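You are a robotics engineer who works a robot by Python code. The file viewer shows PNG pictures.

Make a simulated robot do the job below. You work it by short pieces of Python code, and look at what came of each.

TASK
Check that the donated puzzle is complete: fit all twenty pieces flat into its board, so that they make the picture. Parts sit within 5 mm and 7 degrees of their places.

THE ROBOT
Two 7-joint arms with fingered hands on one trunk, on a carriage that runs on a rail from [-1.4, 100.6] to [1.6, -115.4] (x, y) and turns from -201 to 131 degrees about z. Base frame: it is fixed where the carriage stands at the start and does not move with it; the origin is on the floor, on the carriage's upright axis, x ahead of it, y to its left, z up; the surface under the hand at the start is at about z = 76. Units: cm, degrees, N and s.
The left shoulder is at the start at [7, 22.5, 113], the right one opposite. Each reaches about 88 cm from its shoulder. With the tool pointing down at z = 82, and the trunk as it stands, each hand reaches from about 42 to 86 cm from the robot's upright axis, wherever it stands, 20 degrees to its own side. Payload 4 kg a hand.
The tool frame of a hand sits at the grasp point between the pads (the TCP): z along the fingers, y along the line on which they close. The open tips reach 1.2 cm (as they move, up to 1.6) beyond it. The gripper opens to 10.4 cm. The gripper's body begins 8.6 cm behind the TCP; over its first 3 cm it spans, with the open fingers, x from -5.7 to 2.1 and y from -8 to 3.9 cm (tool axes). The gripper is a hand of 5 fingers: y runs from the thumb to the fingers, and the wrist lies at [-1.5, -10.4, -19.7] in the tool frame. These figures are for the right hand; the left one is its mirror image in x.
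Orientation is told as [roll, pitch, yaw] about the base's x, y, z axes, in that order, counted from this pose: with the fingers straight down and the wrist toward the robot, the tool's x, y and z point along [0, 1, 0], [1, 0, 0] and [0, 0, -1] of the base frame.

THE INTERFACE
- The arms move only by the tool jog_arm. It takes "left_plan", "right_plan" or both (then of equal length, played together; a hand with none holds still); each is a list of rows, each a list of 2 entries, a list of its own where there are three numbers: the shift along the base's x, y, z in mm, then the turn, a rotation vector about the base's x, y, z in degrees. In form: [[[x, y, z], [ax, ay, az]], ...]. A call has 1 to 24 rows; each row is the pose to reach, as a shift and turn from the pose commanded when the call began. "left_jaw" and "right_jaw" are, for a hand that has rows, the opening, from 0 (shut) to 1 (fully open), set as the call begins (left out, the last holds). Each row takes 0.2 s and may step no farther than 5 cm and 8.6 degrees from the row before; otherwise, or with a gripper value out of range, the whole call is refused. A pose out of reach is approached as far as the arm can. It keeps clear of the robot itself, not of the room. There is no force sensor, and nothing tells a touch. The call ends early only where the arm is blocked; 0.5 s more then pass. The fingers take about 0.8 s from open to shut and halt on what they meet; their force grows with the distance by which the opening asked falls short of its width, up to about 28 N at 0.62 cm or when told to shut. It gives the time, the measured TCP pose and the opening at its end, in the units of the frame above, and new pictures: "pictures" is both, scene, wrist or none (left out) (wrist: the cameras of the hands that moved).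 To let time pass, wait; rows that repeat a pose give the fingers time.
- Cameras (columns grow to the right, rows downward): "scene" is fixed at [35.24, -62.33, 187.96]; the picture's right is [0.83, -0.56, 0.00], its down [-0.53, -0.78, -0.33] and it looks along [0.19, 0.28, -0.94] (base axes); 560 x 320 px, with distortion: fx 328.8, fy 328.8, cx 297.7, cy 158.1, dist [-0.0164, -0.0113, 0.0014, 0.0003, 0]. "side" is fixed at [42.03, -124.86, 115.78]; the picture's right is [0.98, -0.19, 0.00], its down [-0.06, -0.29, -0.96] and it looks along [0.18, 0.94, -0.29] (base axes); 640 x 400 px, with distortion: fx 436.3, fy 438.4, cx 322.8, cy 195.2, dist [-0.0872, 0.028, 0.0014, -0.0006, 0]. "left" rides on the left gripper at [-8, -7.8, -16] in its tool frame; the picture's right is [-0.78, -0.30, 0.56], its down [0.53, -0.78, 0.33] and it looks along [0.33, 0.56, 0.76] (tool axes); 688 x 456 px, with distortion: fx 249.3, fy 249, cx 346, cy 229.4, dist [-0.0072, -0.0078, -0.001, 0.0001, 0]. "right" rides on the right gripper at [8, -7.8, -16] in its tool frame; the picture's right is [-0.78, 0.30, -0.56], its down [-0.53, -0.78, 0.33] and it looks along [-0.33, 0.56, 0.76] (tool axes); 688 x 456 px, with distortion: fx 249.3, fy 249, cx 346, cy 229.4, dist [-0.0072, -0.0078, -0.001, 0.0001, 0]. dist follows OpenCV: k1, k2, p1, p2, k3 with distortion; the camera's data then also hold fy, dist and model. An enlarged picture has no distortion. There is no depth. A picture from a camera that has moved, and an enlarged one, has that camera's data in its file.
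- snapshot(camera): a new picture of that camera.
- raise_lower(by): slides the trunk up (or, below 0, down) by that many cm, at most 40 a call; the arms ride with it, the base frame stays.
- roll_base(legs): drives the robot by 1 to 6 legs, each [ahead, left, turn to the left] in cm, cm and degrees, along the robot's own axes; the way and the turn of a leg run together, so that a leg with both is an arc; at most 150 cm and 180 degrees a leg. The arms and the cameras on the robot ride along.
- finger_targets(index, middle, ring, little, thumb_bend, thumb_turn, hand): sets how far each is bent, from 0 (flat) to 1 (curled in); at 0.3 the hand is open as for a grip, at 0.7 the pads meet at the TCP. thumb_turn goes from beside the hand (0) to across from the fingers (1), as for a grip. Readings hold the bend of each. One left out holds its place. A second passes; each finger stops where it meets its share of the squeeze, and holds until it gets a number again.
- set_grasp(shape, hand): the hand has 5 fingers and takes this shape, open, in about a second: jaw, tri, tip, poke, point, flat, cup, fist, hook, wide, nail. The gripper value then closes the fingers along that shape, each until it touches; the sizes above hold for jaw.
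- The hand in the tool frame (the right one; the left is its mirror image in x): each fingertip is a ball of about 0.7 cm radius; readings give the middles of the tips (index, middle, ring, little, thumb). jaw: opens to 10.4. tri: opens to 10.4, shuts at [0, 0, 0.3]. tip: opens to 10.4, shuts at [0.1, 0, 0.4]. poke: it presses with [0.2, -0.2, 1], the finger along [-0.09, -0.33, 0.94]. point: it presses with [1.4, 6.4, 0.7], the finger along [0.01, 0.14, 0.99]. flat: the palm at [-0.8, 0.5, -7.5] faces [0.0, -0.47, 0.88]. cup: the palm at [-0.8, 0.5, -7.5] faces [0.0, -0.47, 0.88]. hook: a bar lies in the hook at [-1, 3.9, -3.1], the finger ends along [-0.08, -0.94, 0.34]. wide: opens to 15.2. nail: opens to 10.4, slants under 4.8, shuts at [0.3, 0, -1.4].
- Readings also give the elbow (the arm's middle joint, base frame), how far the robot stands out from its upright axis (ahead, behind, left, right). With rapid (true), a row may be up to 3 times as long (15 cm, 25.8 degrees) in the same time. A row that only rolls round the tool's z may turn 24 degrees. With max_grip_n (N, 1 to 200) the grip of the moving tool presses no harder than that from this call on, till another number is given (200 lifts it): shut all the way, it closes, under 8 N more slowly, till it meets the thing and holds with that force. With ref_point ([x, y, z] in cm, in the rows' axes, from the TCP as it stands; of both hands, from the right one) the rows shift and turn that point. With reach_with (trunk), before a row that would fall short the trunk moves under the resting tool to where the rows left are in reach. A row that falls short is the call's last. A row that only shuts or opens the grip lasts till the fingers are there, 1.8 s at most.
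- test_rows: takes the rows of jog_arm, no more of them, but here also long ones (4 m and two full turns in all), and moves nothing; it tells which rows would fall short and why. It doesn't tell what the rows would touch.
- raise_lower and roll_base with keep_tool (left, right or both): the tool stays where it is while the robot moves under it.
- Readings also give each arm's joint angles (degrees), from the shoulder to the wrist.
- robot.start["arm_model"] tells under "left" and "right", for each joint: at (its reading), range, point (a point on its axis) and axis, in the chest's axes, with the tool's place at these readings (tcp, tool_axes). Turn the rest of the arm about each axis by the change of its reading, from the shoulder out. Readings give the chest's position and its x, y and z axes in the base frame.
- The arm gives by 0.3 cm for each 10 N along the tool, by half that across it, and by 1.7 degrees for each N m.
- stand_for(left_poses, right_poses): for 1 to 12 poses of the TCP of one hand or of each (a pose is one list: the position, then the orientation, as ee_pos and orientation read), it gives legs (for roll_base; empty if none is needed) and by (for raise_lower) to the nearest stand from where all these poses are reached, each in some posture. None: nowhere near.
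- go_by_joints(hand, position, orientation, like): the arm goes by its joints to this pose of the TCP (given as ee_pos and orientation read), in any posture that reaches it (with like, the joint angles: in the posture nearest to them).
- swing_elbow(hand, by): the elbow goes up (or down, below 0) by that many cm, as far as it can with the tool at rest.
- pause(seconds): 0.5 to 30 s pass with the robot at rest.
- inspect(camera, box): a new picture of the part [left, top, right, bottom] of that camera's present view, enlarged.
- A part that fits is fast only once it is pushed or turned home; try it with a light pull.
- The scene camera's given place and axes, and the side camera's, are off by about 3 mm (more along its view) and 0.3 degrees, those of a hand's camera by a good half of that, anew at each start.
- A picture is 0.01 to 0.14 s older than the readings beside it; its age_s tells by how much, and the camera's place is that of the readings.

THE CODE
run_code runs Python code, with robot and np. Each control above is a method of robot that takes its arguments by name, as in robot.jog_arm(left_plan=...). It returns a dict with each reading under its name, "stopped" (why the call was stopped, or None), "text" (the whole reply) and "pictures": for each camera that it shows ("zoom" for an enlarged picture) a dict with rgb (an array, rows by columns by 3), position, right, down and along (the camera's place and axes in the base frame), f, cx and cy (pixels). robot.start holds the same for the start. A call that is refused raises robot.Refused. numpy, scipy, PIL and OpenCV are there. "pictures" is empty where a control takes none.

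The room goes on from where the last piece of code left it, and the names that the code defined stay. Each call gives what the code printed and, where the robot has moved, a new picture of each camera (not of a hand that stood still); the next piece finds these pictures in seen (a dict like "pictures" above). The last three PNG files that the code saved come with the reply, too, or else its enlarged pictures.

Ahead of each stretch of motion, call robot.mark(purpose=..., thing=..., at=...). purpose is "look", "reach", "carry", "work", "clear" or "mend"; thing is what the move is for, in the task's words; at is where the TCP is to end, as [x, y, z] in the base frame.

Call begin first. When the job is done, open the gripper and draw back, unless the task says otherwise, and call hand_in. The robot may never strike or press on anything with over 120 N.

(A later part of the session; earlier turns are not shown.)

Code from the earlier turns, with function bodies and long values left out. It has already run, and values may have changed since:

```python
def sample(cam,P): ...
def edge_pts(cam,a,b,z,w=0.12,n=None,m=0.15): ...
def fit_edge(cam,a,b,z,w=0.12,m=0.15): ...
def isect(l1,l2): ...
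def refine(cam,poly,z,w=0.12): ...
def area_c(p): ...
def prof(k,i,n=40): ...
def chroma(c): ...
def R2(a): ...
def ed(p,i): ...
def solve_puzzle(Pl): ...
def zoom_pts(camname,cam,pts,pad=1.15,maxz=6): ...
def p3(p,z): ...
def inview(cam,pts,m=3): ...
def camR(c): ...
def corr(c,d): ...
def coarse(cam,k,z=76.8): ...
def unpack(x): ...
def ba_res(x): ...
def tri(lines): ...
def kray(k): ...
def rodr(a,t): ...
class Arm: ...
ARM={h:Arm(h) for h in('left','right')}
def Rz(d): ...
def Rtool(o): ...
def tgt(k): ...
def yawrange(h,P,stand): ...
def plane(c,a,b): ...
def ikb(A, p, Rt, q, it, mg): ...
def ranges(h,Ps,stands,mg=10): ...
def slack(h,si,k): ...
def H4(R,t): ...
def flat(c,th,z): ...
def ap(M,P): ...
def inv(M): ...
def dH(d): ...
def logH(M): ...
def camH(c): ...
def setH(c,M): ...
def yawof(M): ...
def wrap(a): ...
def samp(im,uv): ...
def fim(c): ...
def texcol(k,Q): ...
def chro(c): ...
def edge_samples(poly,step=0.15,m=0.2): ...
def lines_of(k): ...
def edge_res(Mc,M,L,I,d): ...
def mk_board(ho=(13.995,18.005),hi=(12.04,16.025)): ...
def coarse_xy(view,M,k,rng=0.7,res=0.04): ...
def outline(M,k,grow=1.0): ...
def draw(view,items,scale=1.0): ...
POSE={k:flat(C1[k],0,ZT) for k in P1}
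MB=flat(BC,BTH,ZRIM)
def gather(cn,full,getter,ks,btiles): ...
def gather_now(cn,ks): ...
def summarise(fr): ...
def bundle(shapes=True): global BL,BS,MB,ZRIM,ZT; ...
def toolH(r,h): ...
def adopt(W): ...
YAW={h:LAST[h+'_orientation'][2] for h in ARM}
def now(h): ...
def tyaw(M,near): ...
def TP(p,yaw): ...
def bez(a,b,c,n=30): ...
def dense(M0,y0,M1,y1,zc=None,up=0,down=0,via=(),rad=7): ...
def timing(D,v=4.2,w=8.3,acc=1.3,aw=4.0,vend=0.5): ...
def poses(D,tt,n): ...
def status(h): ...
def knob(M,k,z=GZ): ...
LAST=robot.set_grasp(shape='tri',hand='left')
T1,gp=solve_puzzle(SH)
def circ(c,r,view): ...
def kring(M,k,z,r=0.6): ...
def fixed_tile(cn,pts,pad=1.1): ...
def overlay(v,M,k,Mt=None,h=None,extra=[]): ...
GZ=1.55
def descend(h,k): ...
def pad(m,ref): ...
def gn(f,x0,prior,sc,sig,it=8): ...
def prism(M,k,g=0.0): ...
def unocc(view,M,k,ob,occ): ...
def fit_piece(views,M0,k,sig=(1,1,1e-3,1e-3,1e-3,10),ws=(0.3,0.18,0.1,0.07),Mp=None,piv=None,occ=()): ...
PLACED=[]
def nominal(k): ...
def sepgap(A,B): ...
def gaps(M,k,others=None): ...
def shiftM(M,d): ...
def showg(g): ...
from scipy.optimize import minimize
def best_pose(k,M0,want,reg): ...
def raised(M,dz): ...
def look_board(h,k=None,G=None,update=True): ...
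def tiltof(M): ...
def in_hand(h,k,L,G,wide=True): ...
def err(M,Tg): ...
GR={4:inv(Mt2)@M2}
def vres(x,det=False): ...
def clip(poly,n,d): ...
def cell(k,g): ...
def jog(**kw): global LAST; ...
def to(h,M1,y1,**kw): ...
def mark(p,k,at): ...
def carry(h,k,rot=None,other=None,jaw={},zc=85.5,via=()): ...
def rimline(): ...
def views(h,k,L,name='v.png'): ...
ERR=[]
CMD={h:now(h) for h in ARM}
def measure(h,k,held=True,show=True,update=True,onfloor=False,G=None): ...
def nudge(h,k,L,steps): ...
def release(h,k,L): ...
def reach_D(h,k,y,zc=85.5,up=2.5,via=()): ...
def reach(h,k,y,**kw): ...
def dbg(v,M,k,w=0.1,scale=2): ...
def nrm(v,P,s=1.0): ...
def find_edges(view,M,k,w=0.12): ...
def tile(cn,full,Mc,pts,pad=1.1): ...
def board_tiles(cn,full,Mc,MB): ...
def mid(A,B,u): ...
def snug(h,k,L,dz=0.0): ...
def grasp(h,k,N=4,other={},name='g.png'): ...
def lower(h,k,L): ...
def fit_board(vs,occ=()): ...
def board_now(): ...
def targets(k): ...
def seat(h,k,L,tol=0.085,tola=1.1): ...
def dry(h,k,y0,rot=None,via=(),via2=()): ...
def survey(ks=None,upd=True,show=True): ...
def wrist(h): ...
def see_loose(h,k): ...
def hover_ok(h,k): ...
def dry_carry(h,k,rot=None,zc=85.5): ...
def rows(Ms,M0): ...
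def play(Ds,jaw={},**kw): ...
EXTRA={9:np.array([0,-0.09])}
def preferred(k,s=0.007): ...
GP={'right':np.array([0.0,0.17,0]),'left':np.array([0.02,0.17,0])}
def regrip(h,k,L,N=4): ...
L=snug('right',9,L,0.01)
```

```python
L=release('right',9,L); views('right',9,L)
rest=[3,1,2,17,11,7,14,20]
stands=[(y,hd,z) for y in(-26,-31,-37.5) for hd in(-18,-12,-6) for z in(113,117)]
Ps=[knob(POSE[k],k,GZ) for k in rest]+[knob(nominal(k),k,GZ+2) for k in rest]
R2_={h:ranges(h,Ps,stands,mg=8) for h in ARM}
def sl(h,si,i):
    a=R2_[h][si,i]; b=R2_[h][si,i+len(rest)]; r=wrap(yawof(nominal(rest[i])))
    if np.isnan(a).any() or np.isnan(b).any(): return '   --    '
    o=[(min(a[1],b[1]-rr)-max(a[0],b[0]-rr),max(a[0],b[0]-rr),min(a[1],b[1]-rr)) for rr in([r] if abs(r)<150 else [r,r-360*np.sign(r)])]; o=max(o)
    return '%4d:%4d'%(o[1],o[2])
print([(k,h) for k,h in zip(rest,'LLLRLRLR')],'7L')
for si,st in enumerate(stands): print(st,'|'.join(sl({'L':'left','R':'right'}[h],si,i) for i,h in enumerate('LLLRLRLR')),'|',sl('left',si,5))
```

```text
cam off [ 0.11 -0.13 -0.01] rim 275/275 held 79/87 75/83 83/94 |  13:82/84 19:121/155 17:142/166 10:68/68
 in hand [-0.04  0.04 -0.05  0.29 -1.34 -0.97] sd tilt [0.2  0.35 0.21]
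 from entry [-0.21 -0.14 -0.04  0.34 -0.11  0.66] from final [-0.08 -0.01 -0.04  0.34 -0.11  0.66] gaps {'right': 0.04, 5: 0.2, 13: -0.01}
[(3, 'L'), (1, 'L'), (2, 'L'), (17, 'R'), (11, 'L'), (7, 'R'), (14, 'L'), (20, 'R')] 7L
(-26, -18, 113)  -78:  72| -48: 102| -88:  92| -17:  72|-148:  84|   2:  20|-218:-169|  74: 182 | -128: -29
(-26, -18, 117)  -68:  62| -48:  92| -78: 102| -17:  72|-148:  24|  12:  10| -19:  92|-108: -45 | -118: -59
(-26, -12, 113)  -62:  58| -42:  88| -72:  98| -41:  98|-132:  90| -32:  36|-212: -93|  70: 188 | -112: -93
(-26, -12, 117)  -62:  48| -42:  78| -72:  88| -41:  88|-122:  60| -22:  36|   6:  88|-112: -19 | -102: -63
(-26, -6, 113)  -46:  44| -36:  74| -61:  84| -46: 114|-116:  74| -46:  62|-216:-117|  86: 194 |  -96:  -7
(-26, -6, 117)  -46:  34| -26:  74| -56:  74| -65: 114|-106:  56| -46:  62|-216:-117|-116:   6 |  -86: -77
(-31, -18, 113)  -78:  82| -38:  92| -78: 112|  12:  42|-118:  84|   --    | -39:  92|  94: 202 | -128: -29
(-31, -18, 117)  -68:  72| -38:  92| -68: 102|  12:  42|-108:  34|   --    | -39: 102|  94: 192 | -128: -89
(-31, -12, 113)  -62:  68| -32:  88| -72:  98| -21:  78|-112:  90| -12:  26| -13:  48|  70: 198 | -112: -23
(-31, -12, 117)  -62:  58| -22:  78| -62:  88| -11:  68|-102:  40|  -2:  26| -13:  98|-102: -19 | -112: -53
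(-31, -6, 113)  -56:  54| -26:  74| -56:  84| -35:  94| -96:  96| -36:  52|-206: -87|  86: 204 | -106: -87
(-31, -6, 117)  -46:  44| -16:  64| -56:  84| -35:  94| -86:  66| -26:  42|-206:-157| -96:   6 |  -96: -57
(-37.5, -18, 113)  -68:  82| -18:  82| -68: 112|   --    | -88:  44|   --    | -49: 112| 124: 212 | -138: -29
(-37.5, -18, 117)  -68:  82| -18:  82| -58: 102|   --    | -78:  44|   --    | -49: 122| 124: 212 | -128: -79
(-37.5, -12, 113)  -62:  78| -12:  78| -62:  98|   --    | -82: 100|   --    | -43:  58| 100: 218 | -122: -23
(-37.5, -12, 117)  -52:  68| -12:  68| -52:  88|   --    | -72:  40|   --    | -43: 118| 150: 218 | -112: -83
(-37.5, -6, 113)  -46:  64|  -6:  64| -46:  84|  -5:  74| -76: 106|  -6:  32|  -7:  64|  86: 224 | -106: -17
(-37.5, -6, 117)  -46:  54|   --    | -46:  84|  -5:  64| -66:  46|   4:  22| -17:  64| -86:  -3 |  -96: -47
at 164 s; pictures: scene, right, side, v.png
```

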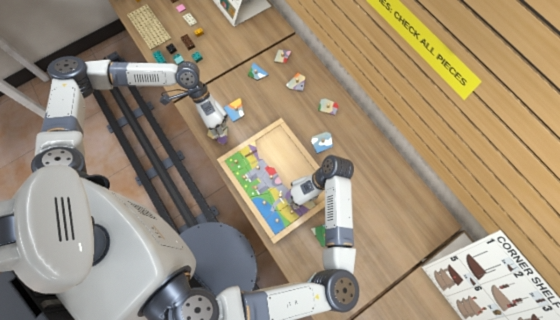

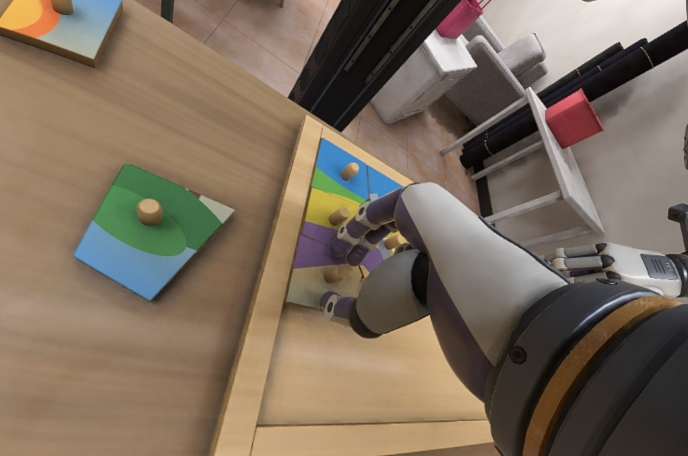

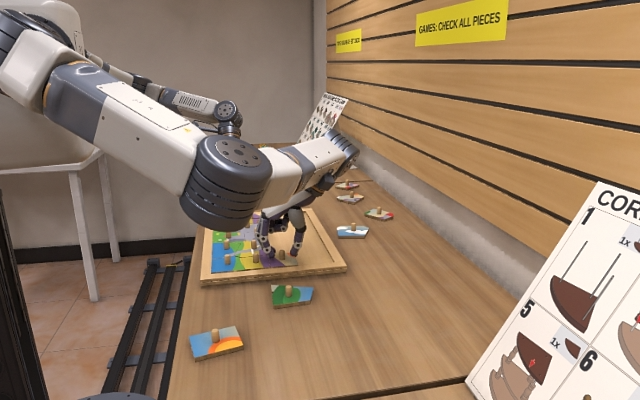

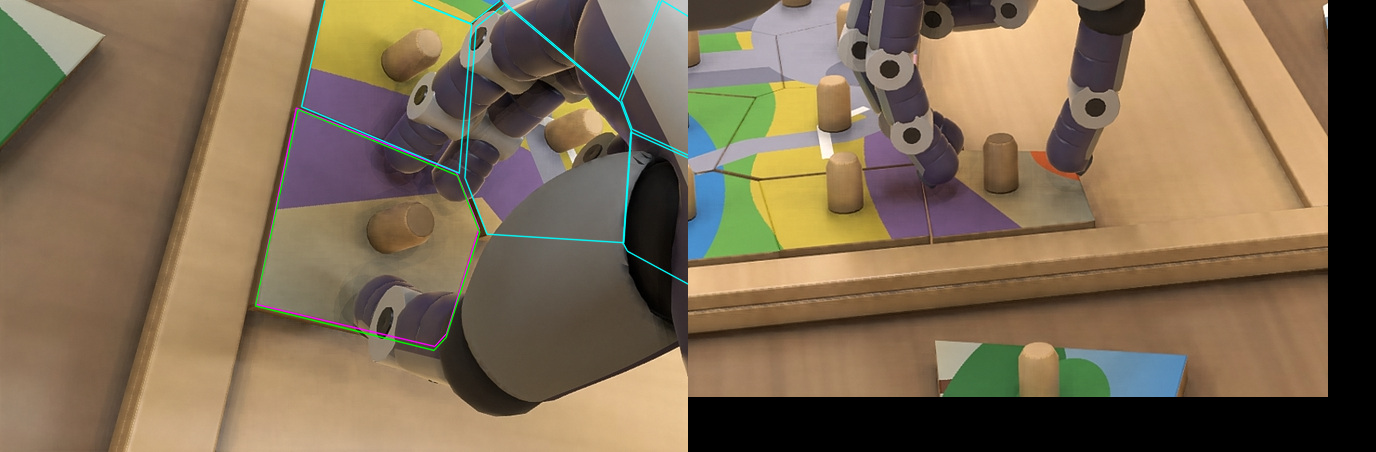

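```python
def setpref(k,dx,dy):
    EXTRA[k]=np.zeros(2); b=ap(inv(MB),preferred(k)[:3,3])[:2]-T1[k][:2]; EXTRA[k]=R2(np.radians(yawof(MB)))@(np.array([dx,dy])-b)
setpref(16,-0.16,0.03); setpref(3,-0.17,0.07); setpref(1,-0.17,0.11); setpref(2,-0.16,0.07)
grasp('left',16,other={'right':reach_D('right',17,50)}); status('right'); survey(show=False)
if dry_carry('left',16):
    carry('left',16,zc=85); L=seat('left',16,hover_ok('left',16))
```

```text
grasp 16 knob off [ 0.1   0.   -0.03] inl 68 shift [-0.2   0.03  0.51]
 closed: moved [-0.06  0.18  1.19] knob [ 0.06 -0.   -0.03] 66 78 w 0.57 [[-0.9, 0.61, 0.42], [0.85, 0.82, 0.37], [-0.03, -1.29, 0.3]] t 169.5
right [48.83, -57.47, 81.01] [0.1, 0.0, 50.3] w 2.64 q [24.9, 82.7, -52.9, 121.3, 65.5, -33.5, 5.5] elb [24.31, -89.63, 112.11] chest [0.63, -37.52, 116.9] t 169.5
every row is in reach
carry 16 rows 11 err [ 0.11  0.02  0.29  0.25 -0.1   0.05]
left [48.78, -19.58, 81.06] [0.1, 0.3, -136.3] w 0.46 q [69.3, 18.7, -83.1, 65.5, 107.9, -91.4, -105.4] elb [29.9, 2.16, 105.73] chest [0.64, -37.52, 117.0] t 172.1
 cam off [ 0.19 -0.07  0.1 ] rim 364/364 held 63/84 64/74 7/11 |  12:156/162 18:90/90[-0.02  0.04 -0.15] 4:150/150[-0.04  0.06 -0.05] 8:23/34 6:155/157[0.06 0.04 0.11] 15:88/118 10:129/129[0.02 0.05 0.04] 19:99/99[-0.02  0.06  0.04]
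 in hand [ 0.01 -0.08  0.05  1.84  3.08  3.09] sd tilt [0.38 0.5  0.22]
 from entry [-0.   -0.    1.58  3.7   1.09  3.23] from final [ 0.39 -0.13  1.58  3.7   1.09  3.23] gaps {'left': 0.12, 12: 0.19, 18: 0.17}
 entry gaps {'left': 0.21, 12: 0.36, 18: 0.2}
 lowered; err [-0.05  0.11  0.13  0.09  0.09 -0.04]
 cam off [ 0.2  -0.01  0.09] rim 319/321 held 79/81 73/78 10/17 |  12:146/147[-0.07  0.04 -0.2 ] 18:79/79[-0.01  0.05 -0.18] 4:149/150 6:154/157 15:88/89[ 0.06 -0.02 -0.01] 10:107/107[0.02 0.07 0.03] 19:79/80[-0.03  0.08  0.01]
 in hand [ 0.06  0.05 -0.04 -0.48  0.03 -0.23] sd tilt [0.41 0.52 0.19]
 from entry [-0.35  0.17 -0.08 -0.42  0.44 -0.4 ] from final [ 0.05  0.04 -0.08 -0.42  0.44 -0.4 ] gaps {'left': 0.02, 12: 0.04, 18: 0.07}
 cam off [ 0.15 -0.01  0.01] rim 324/324 held 60/68 64/74 13/21 |  12:139/140 18:68/68[-0.02  0.06 -0.15] 4:149/150 6:155/157 15:82/84[ 0.05 -0.01 -0.03] 10:107/107 19:80/80
 in hand [ 0.03  0.    0.1  -0.13  0.23  0.06] sd tilt [0.31 0.43 0.22]
 from entry [-0.36  0.17 -0.09 -0.32  0.74 -0.34] from final [ 0.04  0.04 -0.09 -0.32  0.74 -0.34] gaps {'left': 0.02, 12: 0.04, 18: 0.06}
at 175 s; pictures: scene, right, left, side, g.png, v.png
```

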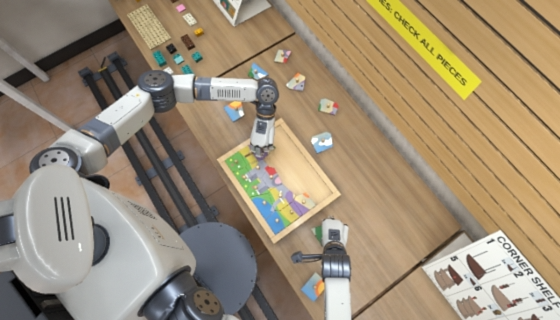

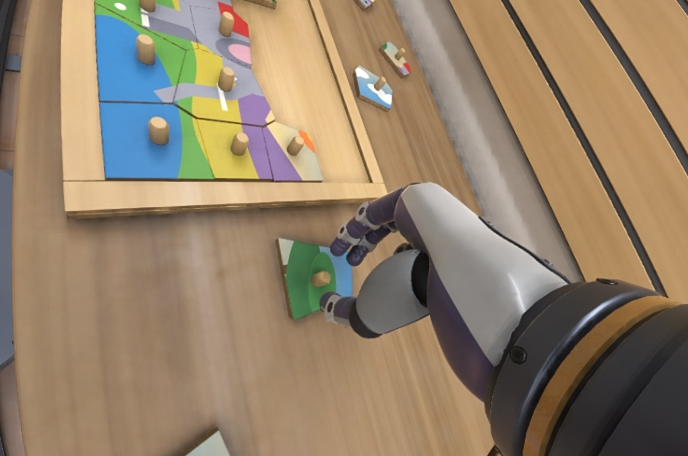

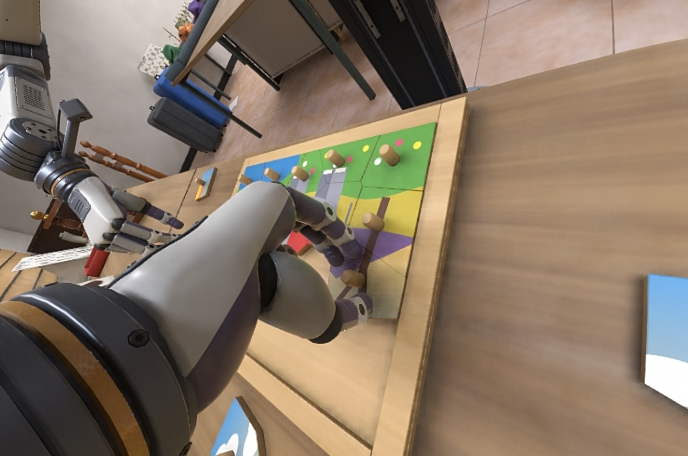

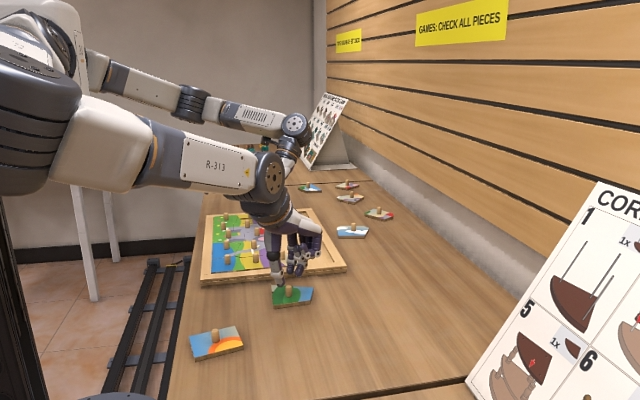

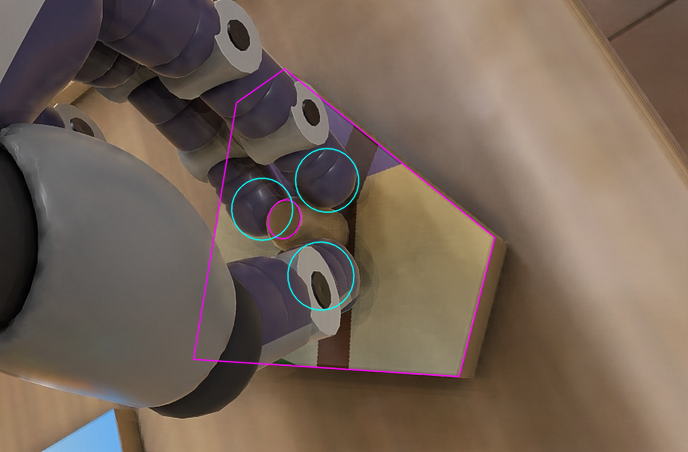

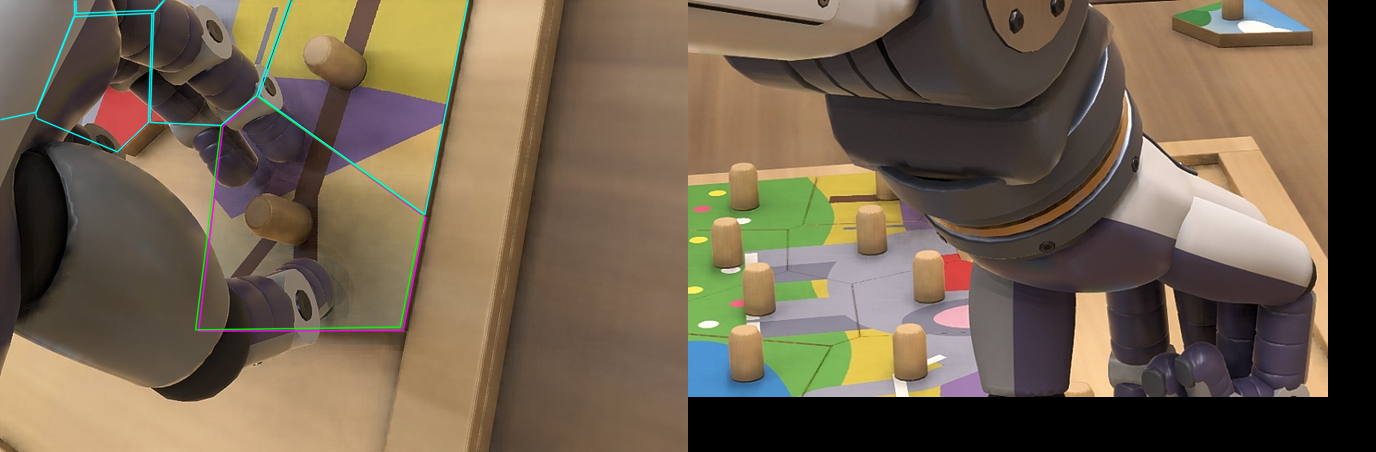

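```python
setpref(17,0.0,0.03)
grasp('right',17,other={'left':to('left',TP([55,9,88],10),10,zc=88,up=2.5)}); status('left'); survey()
if dry_carry('right',17):
    carry('right',17,zc=85.5); L=hover_ok('right',17); views('right',17,L)
```

```text
grasp 17 knob off [-0.08 -0.04  0.05] inl 65 shift [ 0.    0.13 -0.12]
 closed: moved [ 0.07 -0.25 -0.76] knob [-0.29 -0.01  0.04] 70 88 w 0.41 [[0.91, 0.53, 0.37], [-0.9, 0.88, 0.47], [-0.01, -1.28, 0.29]] t 181.3
left [55.0, 8.94, 87.82] [0.0, -0.2, 10.0] w 2.77 q [70.9, 57.7, -79.1, 91.5, 58.0, -53.4, 37.7] elb [13.69, 17.45, 111.04] chest [0.51, -37.49, 116.85] t 181.3
survey 4:?[-0.05  0.02 -0.31] n[-0.03  0.06  0.34] | 6:[-0.06 -0.03 -0.11] n[-0.11  0.07 -0.03] | 15:[-0.01  0.02 -0.01] n[-0.14  0.17 -0.01] | 10:?[-0.05 -0.04  0.35] n[-0.06  0.15  0.02] | 19:?[ 0.02 -0.08  0.07] n[-0.07  0.09  0.01] | 12:?[ 0.03 -0.   -0.07] n[-0.07  0.1  -0.13] | 18:?[-0.    0.06 -0.04] n[-0.09  0.07  0.25] | 8:?[-0.01  0.11 -0.12] n[-0.09  0.07  0.33] | 5:?[ 0.03  0.01 -0.01] n[-0.07  0.19  0.11] | 13:[ 0.01  0.01 -0.  ] n[-0.11  0.08 -0.21] | 9:[ 0.01  0.02 -0.16] n[-0.18 -0.02  0.58] | 16:?[ 0.03  0.01 -0.06] n[-0.12  0.06 -0.34]
every row is in reach
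carry 17 rows 15 err [-0.08  0.07 -0.14  0.27 -0.02 -0.24]
right [54.13, -18.64, 80.79] [0.1, -0.2, 70.2] w 0.0 q [52.6, 16.5, -65.2, 85.3, 51.8, -60.1, 2.2] elb [40.54, -59.06, 97.54] chest [0.56, -37.57, 116.94] t 184.8
 cam off [-0.03 -0.04 -0.1 ] rim 136/136 held 88/89 33/57 121/123 |  16:149/151 12:155/161[-0.03 -0.04 -0.08] 18:146/146[-0.05  0.03 -0.17] 7:168/168 14:170/170 11:149/149
 in hand [-0.04 -0.09  0.01  0.67  0.41  1.43] sd tilt [0.15 0.15 0.17]
 from entry [-0.29  0.07  1.37  0.71  0.64  1.21] from final [-0.31 -0.05  1.37  0.71  0.64  1.21] gaps {'far': 0.38, 'left': 0.03, 16: -0.21}
 entry gaps {'far': 0.12, 'left': 0.19, 16: 0.12}
at 185 s; pictures: scene, right, left, side, g.png, v.png
```

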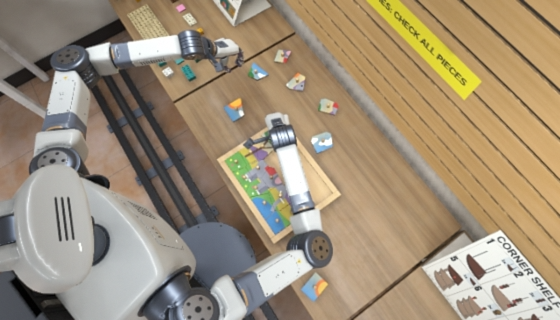

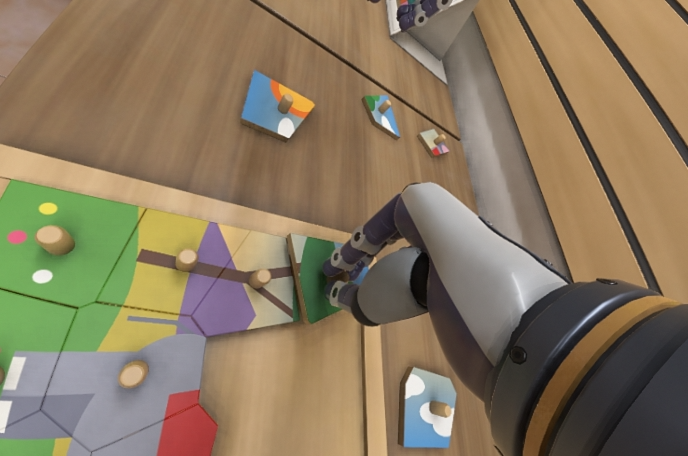

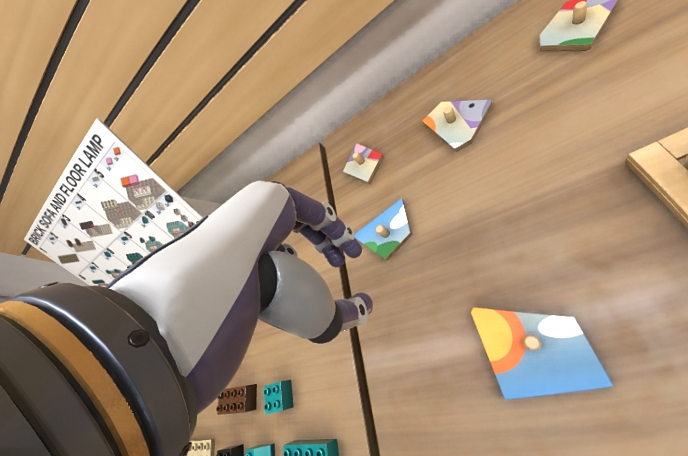

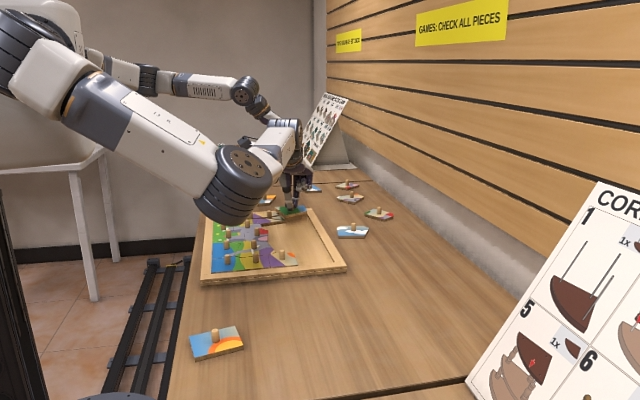

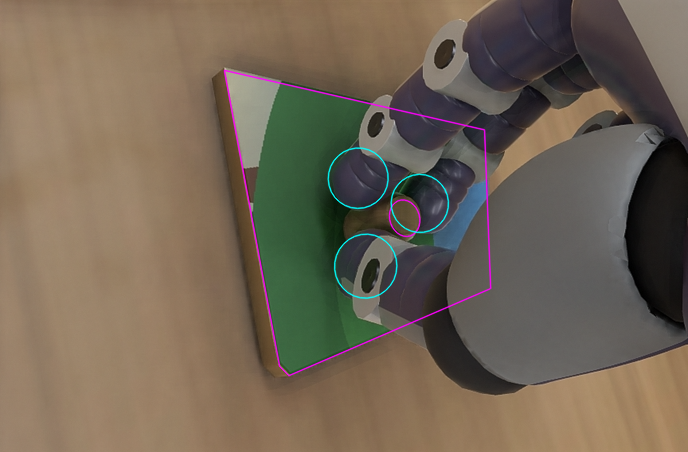

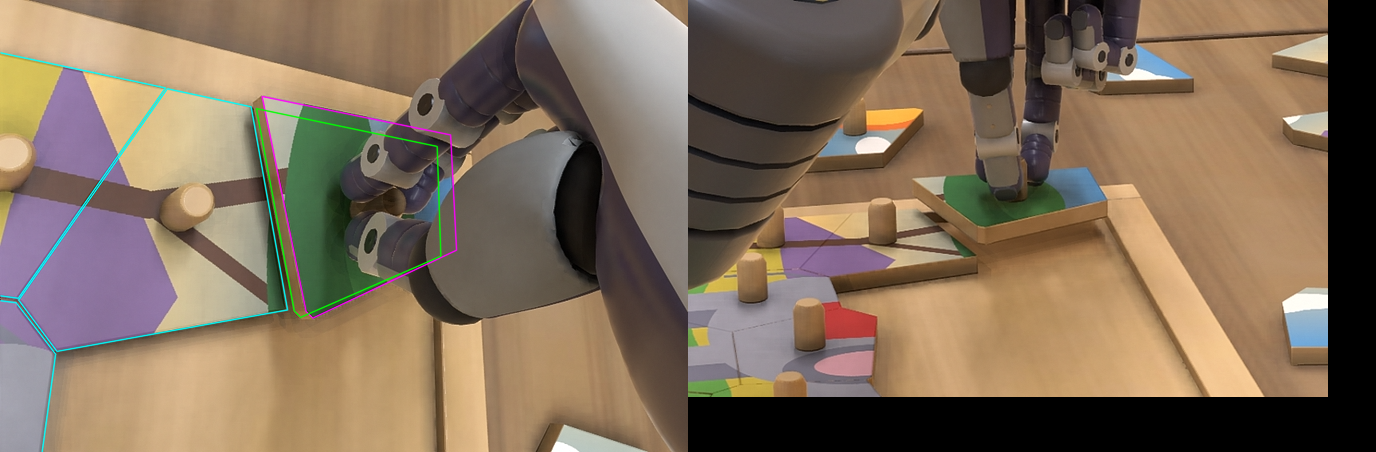

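```python
def stage_pose(k,E,lim=0.12):
    def cost(d):
        g=np.array([v for a,v in gaps(shiftM(E,[d[0],d[1],0]),k).items() if not isinstance(a,str)]); return 100*((np.clip(0.25-g,0,None)**2).sum()+0.15*(d**2).sum())
    d=minimize(cost,np.zeros(2),method='Nelder-Mead',options=dict(xatol=1e-3,fatol=1e-5,initial_simplex=[[0,0],[.05,0],[0,.05]])).x
    return shiftM(E,[*d,0])
def stage1(h,k,L):
    S=stage_pose(k,L['E']); print(' stage gaps',showg(gaps(S,k))); z0=L['M'][2,3]-S[2,3]
    nudge(h,k,L,[raised(S,min(z0,1.25)),raised(S,1.0),raised(S,0.63)]); return measure(h,k)
def stage2(h,k,L):
    E,F=L['E'],L['F']; z0=L['M'][2,3]-E[2,3]
    nudge(h,k,L,[raised(E,np.clip(z0,0.6,0.68)),raised(E,0.55),raised(E,0.22),raised(F,0.15),raised(F,-0.02)]); return measure(h,k)
L=stage1('right',17,L); views('right',17,L)
```

```text
stage gaps {'far': 0.02, 'left': 0.16, 16: 0.23}
 cam off [ 0.08 -0.05  0.01] rim 131/131 held 88/89 26/43 120/124 |  16:140/140 12:155/160 7:168/168 14:171/171 11:147/148
 in hand [-0.    0.01  0.02  0.02 -0.01  0.06] sd tilt [0.15 0.14 0.18]
 from entry [ 0.3  -0.03  0.72 -0.27  0.03  0.26] from final [ 0.28 -0.15  0.72 -0.27  0.03  0.26] gaps {'far': -0.18, 'left': 0.21, 16: 0.38}
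at 186 s; pictures: scene, right, side, v.png
```

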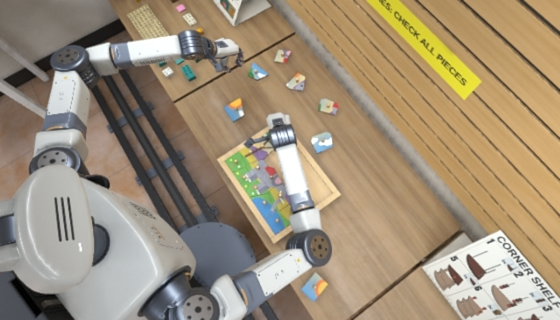

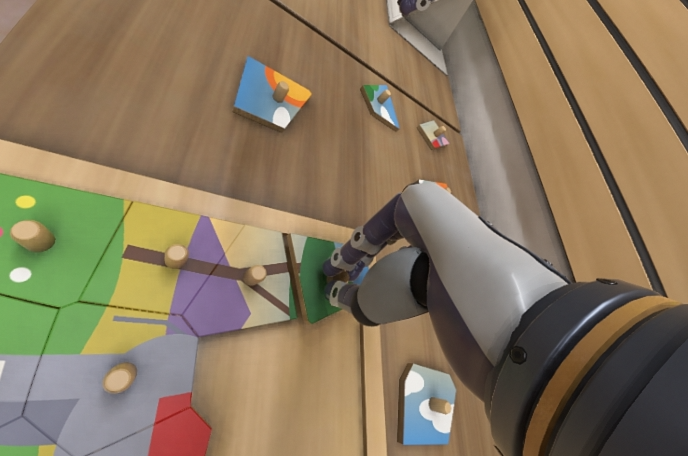

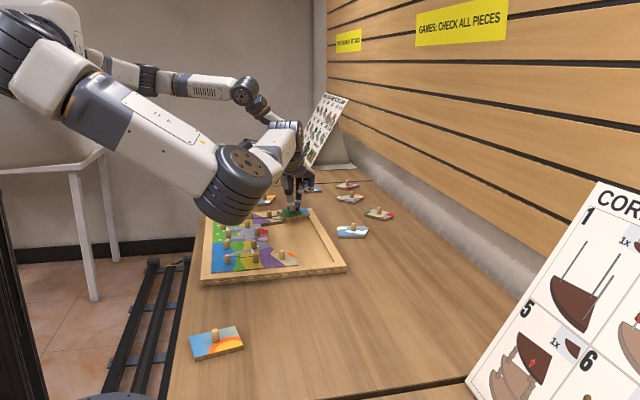

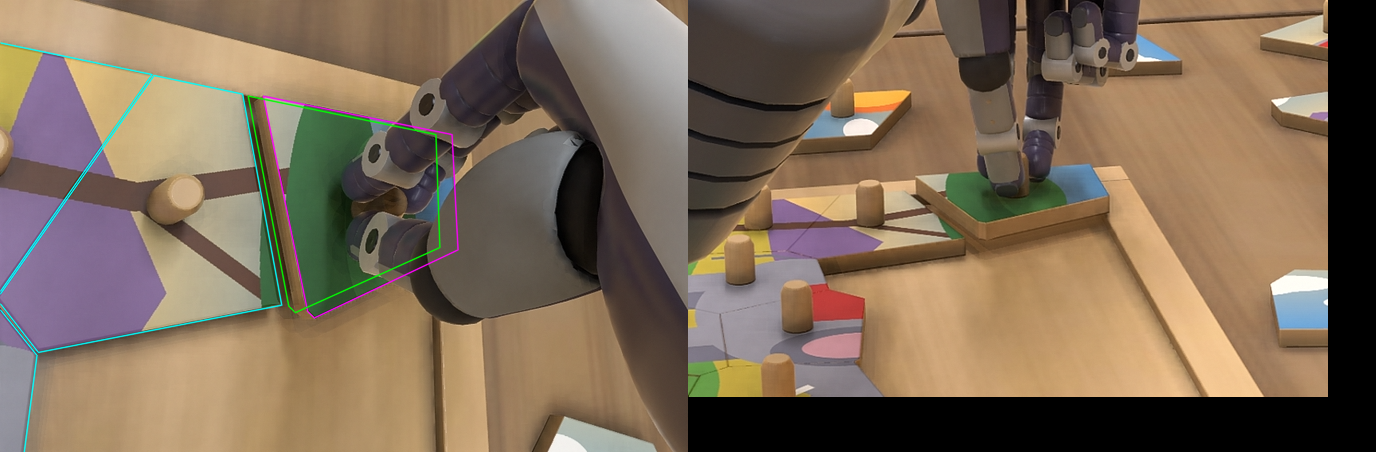

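```python
VLOG=[]
def goto(h,k,L,steps):
    nudge(h,k,L,steps); L2=measure(h,k); e=err(L2['M'],steps[-1]); VLOG.append((k,(steps[-1][:3,3]-L['M'][:3,3]).round(2),e.round(2))); print('  miss',e.round(2)); return L2
Eb=shiftM(L['E'],[-0.05,0,0])
L=goto('right',17,L,[raised(Eb,0.68),raised(Eb,0.6),raised(Eb,0.25)]); views('right',17,L)
```

```text
cam off [ 0.   -0.04  0.02] rim 132/132 held 83/88 31/46 96/100 |  16:115/117 12:154/161 7:168/168 14:171/171 2:30/30 11:148/148
 in hand [-0.   -0.01 -0.    0.48 -0.22  0.26] sd tilt [0.25 0.28 0.21]
 from entry [-0.05  0.04  0.34  0.48 -0.09  0.25] from final [-0.08 -0.09  0.34  0.48 -0.09  0.25] gaps {'far': 0.17, 'left': 0.13, 16: 0.07}
  miss [-0.    0.04  0.09  0.48 -0.09  0.25]
at 187 s; pictures: scene, right, side, v.png
```

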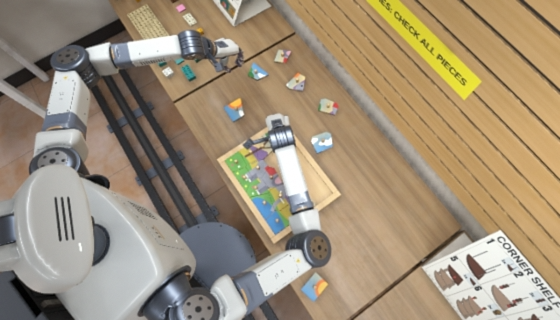

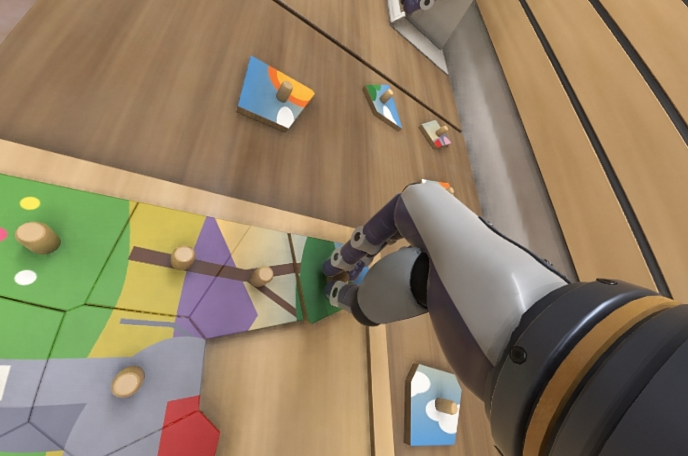

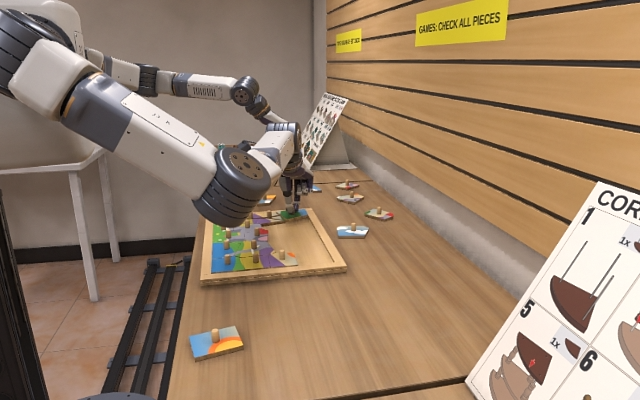

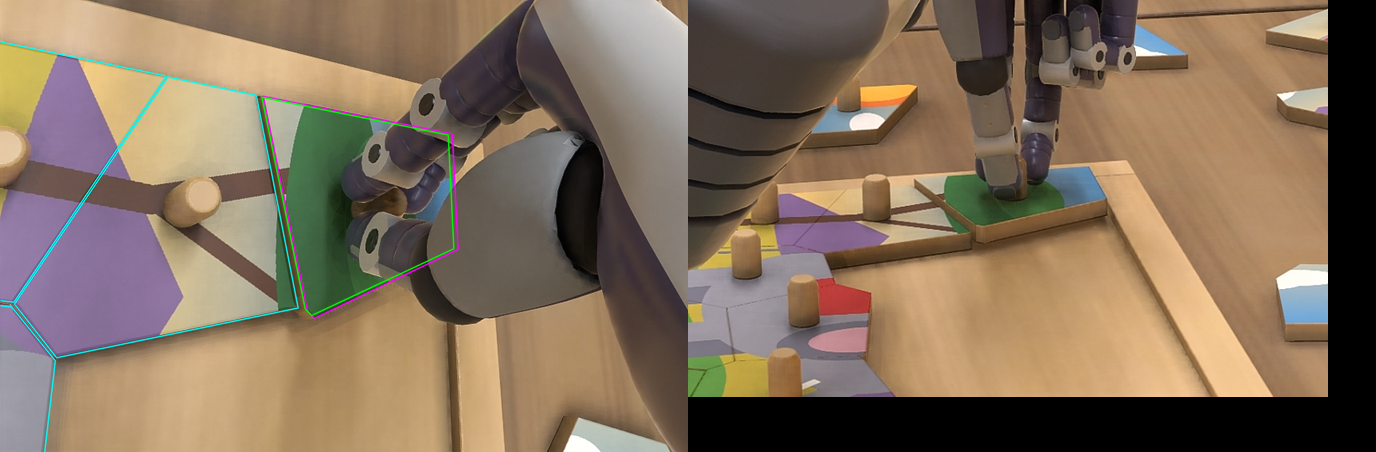

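```python
def finish(h,k,L,tol=0.085,tola=1.1):
    F=L['F']; L=goto(h,k,L,[raised(F,0.15),raised(F,-0.03)]); e=err(L['M'],L['F'])
    if e[2]>0.2 or np.abs(e[3:5]).max()>2.5 or np.abs(e[:2]).max()>0.35: views(h,k,L); raise RuntimeError('not seated %s'%e.round(2))
    if not(np.abs(e[:2]).max()<tol and abs(e[5])<tola and e[2]<0.08): L=snug(h,k,L,0.0)
    L=release(h,k,L); views(h,k,L); return L
L=finish('right',17,L)
```

```text
cam off [ 0.01 -0.06  0.03] rim 129/129 held 82/88 27/39 100/108 |  16:140/145 12:154/161 7:162/163 14:172/172 2:55/56 11:147/148
 in hand [ 0.02  0.01  0.02 -0.26 -0.25 -0.12] sd tilt [0.19 0.24 0.19]
 from entry [-0.    0.13 -0.01  0.21 -0.32 -0.11] from final [-0.02  0.01 -0.01  0.21 -0.32 -0.11] gaps {'far': 0.12, 'left': 0.05, 16: 0.17}
  miss [-0.02  0.01  0.02  0.21 -0.32 -0.11]
 cam off [ 0.08 -0.04 -0.08] rim 122/122 held 55/74 20/39 100/107 |  16:140/145 12:155/161 7:155/158 14:172/172 2:62/62 11:148/148
 in hand [-0.   -0.04  0.06  0.21 -0.19  0.71] sd tilt [0.23 0.25 0.22]
 from entry [ 0.01  0.08 -0.05  0.21 -0.27  0.35] from final [-0.02 -0.05 -0.05  0.21 -0.27  0.35] gaps {'far': 0.1, 'left': 0.09, 16: 0.13}
at 189 s; pictures: scene, right, side, v.png
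```

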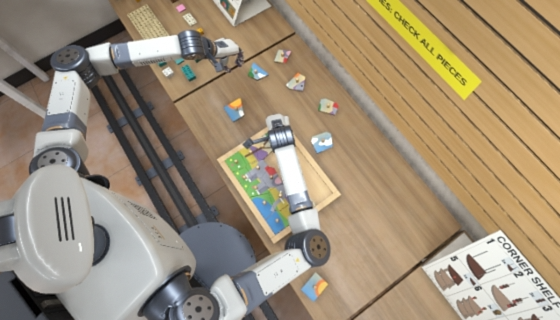

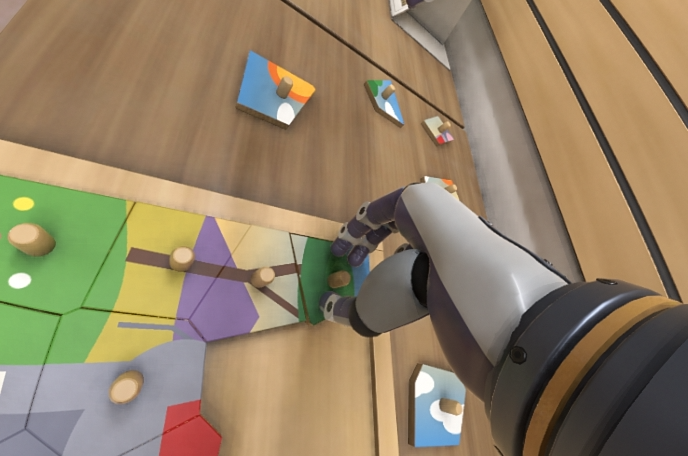

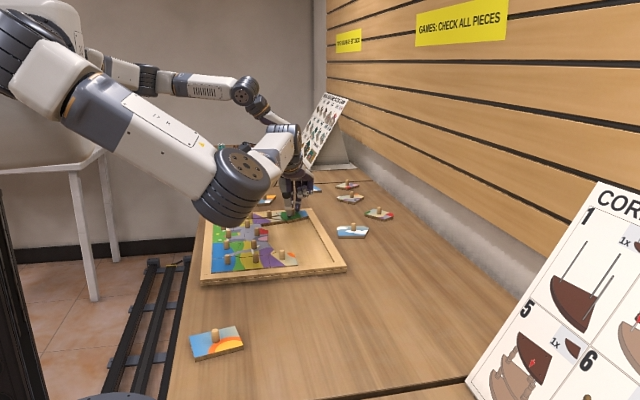

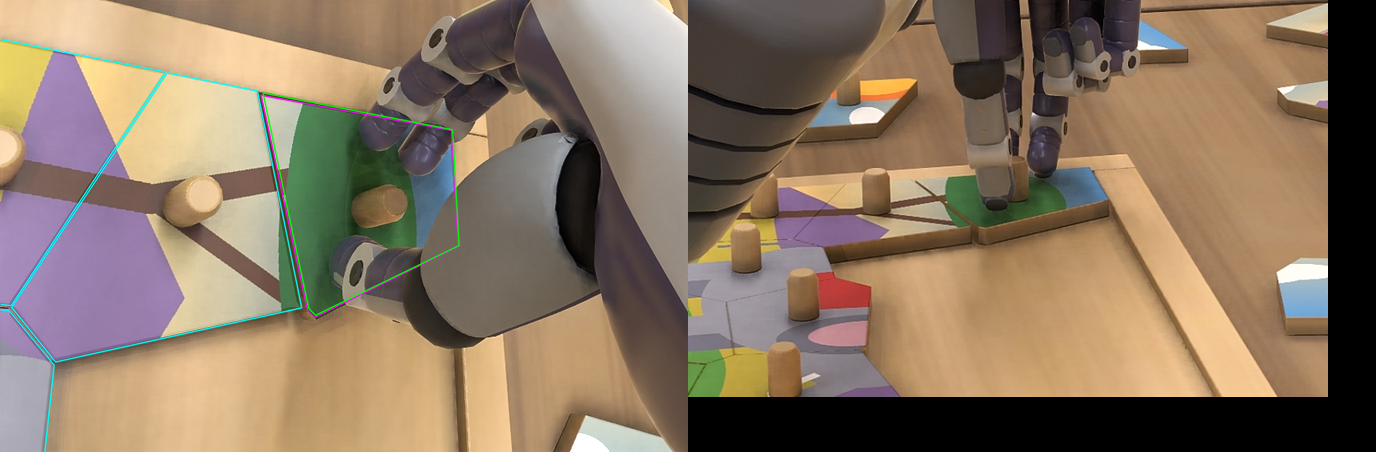

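```python
mark('clear',17,[60,-56,88])
play({'right':to('right',TP([60,-56,88],20),20,zc=88,up=2.5)}); status('right')
mark('reach',3,knob(POSE[3],3,GZ))
LAST=robot.roll_base(legs=[[2.36,10.2,0],[0,0,-20.8]]); print(LAST['stopped'],LAST['robot x, y, heading'])
for h in ARM: CMD[h]=now(h); YAW[h]=tyaw(CMD[h],YAW[h]); status(h)
for y in(-30,-15,0,15): print(3,y,dry('left',3,y))
survey()
```

```text
right [59.98, -56.04, 88.05] [0.1, -0.3, 20.2] w 2.62 q [37.0, 67.2, -43.7, 114.2, 50.6, -62.3, 36.8] elb [29.38, -85.47, 106.59] chest [0.55, -37.59, 116.93] t 192.6
None [0.51, -27.26, -7.0]
left [67.76, -3.15, 87.92] [-0.1, -0.2, -10.8] w 2.77 q [70.8, 57.7, -79.2, 91.5, 57.9, -53.4, 37.7] elb [32.05, 19.49, 110.77] chest [0.37, -27.11, 117.04] t 195.0
right [49.27, -65.52, 88.07] [0.0, -0.2, -0.6] w 2.62 q [37.0, 67.2, -43.7, 114.2, 50.5, -62.3, 36.8] elb [10.92, -82.29, 106.14] chest [0.37, -27.11, 117.04] t 195.0
3 -30 ok
3 -15 ok
3 0 ok
3 15 ok
survey 4:?[-0.05  0.02 -0.38] n[-0.03  0.06  0.34] | 6:[-0.03 -0.02 -0.05] n[-0.13  0.06 -0.06] | 15:[-0.    0.01 -0.01] n[-0.14  0.18 -0.01] | 10:?[-0.05 -0.04  0.35] n[-0.06  0.15  0.02] | 19:?[ 0.02 -0.08  0.1 ] n[-0.07  0.09  0.01] | 12:?[ 0.03 -0.   -0.02] n[-0.07  0.1  -0.13] | 18:?[-0.    0.06 -0.04] n[-0.09  0.07  0.25] | 8:?[-0.01  0.11 -0.11] n[-0.09  0.07  0.33] | 5:?[ 0.03  0.01 -0.04] n[-0.07  0.19  0.11] | 13:[ 0.  0. -0.] n[-0.11  0.08 -0.21] | 9:?[ 0.01  0.01 -0.07] n[-0.18 -0.02  0.58] | 16:?[ 0.04  0.01 -0.02] n[-0.12  0.06 -0.34] | 17:[-0.01 -0.06  0.02] n[-0.02 -0.04  0.36]
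at 195 s; pictures: scene, right, left, side, 1466_zoom.png, 1467_zoom.png, 1468_zoom.png
```

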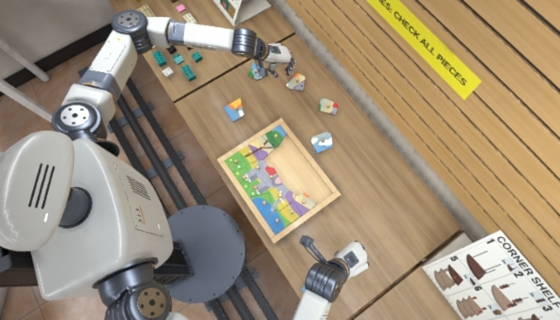

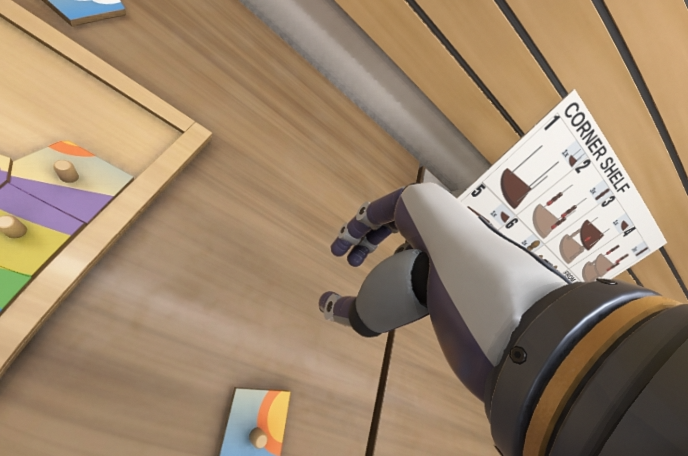

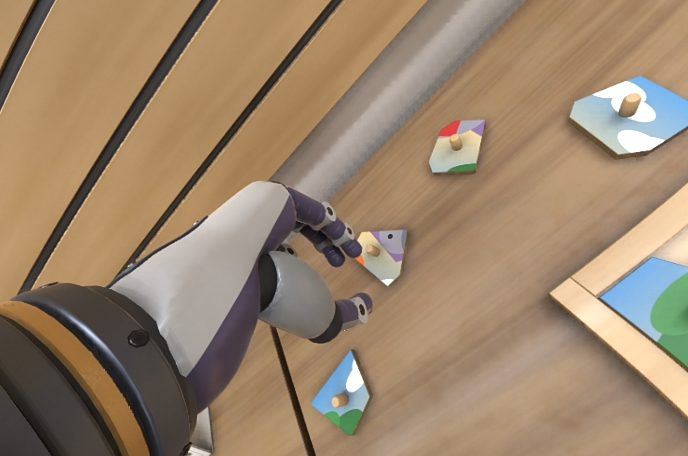

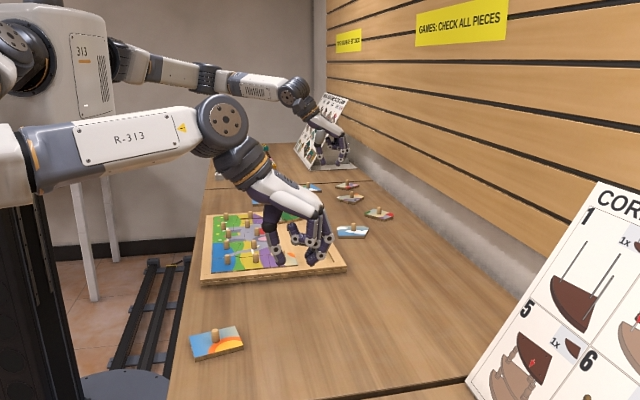

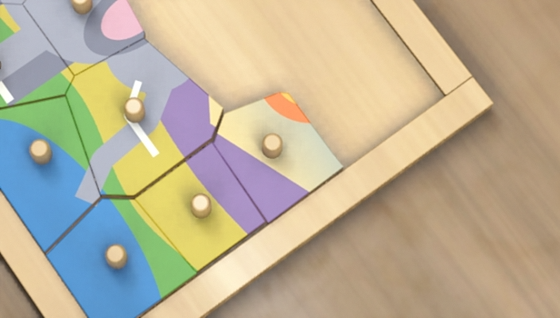

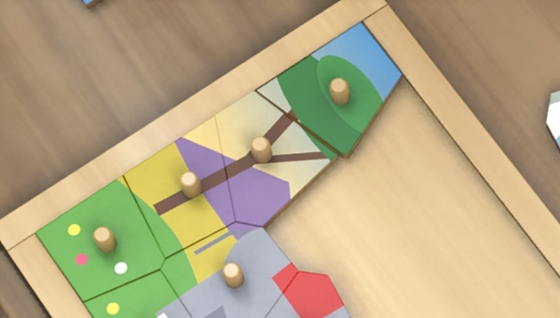

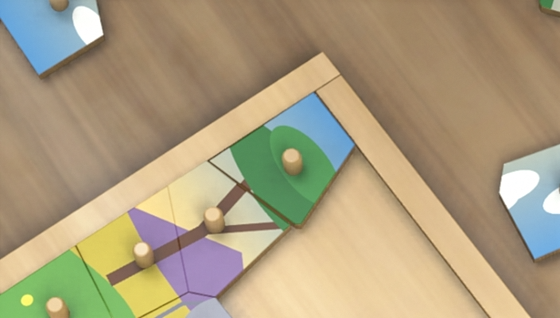

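```python
POSE[8]=shiftM(POSE[8],[0,0.09,-0.1]); POSE[18]=shiftM(POSE[18],[0,0.04,0])
reach('left',3,-5,up=0,zc=86); grasp('left',3)
if dry_carry('left',3):
    carry('left',3); L=hover_ok('left',3); views('left',3,L)
```

```text
reach 3 rows 9
left [77.77, -19.11, 81.02] [0.1, -0.1, -5.0] w 2.77 q [70.6, 22.5, -80.8, 54.7, 48.8, -51.8, 44.8] elb [41.37, 1.97, 106.53] chest [0.4, -27.14, 116.91] t 197.2
grasp 3 knob off [ 0.01 -0.03  0.  ] inl 77 shift [-0.04 -0.01 -0.07]
 closed: moved [-0.07 -0.    2.5 ] knob [0.01 0.07 0.01] 82 92 w 0.36 [[-0.84, 0.63, 0.4], [0.91, 0.79, 0.42], [-0.02, -1.09, 0.29]] t 200.2
every row is in reach
carry 3 rows 19 err [ 0.14  0.    0.06 -0.22 -0.04  0.21]
left [50.48, -25.36, 80.91] [0.3, -0.3, -125.3] w 0.37 q [63.0, 33.2, -77.4, 83.9, 104.1, -73.2, -76.4] elb [38.67, 8.1, 103.79] chest [0.41, -27.11, 117.22] t 204.5
 cam off [ 0.21 -0.04  0.01] rim 328/328 held 69/92 67/84 64/71 |  16:134/156 18:147/147 8:98/100[-0.04  0.01 -0.18] 12:160/161 15:148/151[ 0.06 -0.04  0.06] 6:153/155[0.04 0.03 0.07] 4:150/150 5:114/114 10:175/177 13:79/83[-0.02  0.06  0.08] 19:113/149
 in hand [ 0.03  0.01 -0.   -0.41  0.76  0.27] sd tilt [0.26 0.21 0.19]
 from entry [ 0.08 -0.04  1.39  0.7  -0.12  0.35] from final [ 0.68 -0.29  1.39  0.7  -0.12 -2.4 ] gaps {8: 0.23, 16: 0.39, 17: 0.23}
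 entry gaps {18: 0.52, 8: 0.2, 16: 0.31, 17: 0.2}
at 204 s; pictures: scene, left, side, g.png, v.png
```

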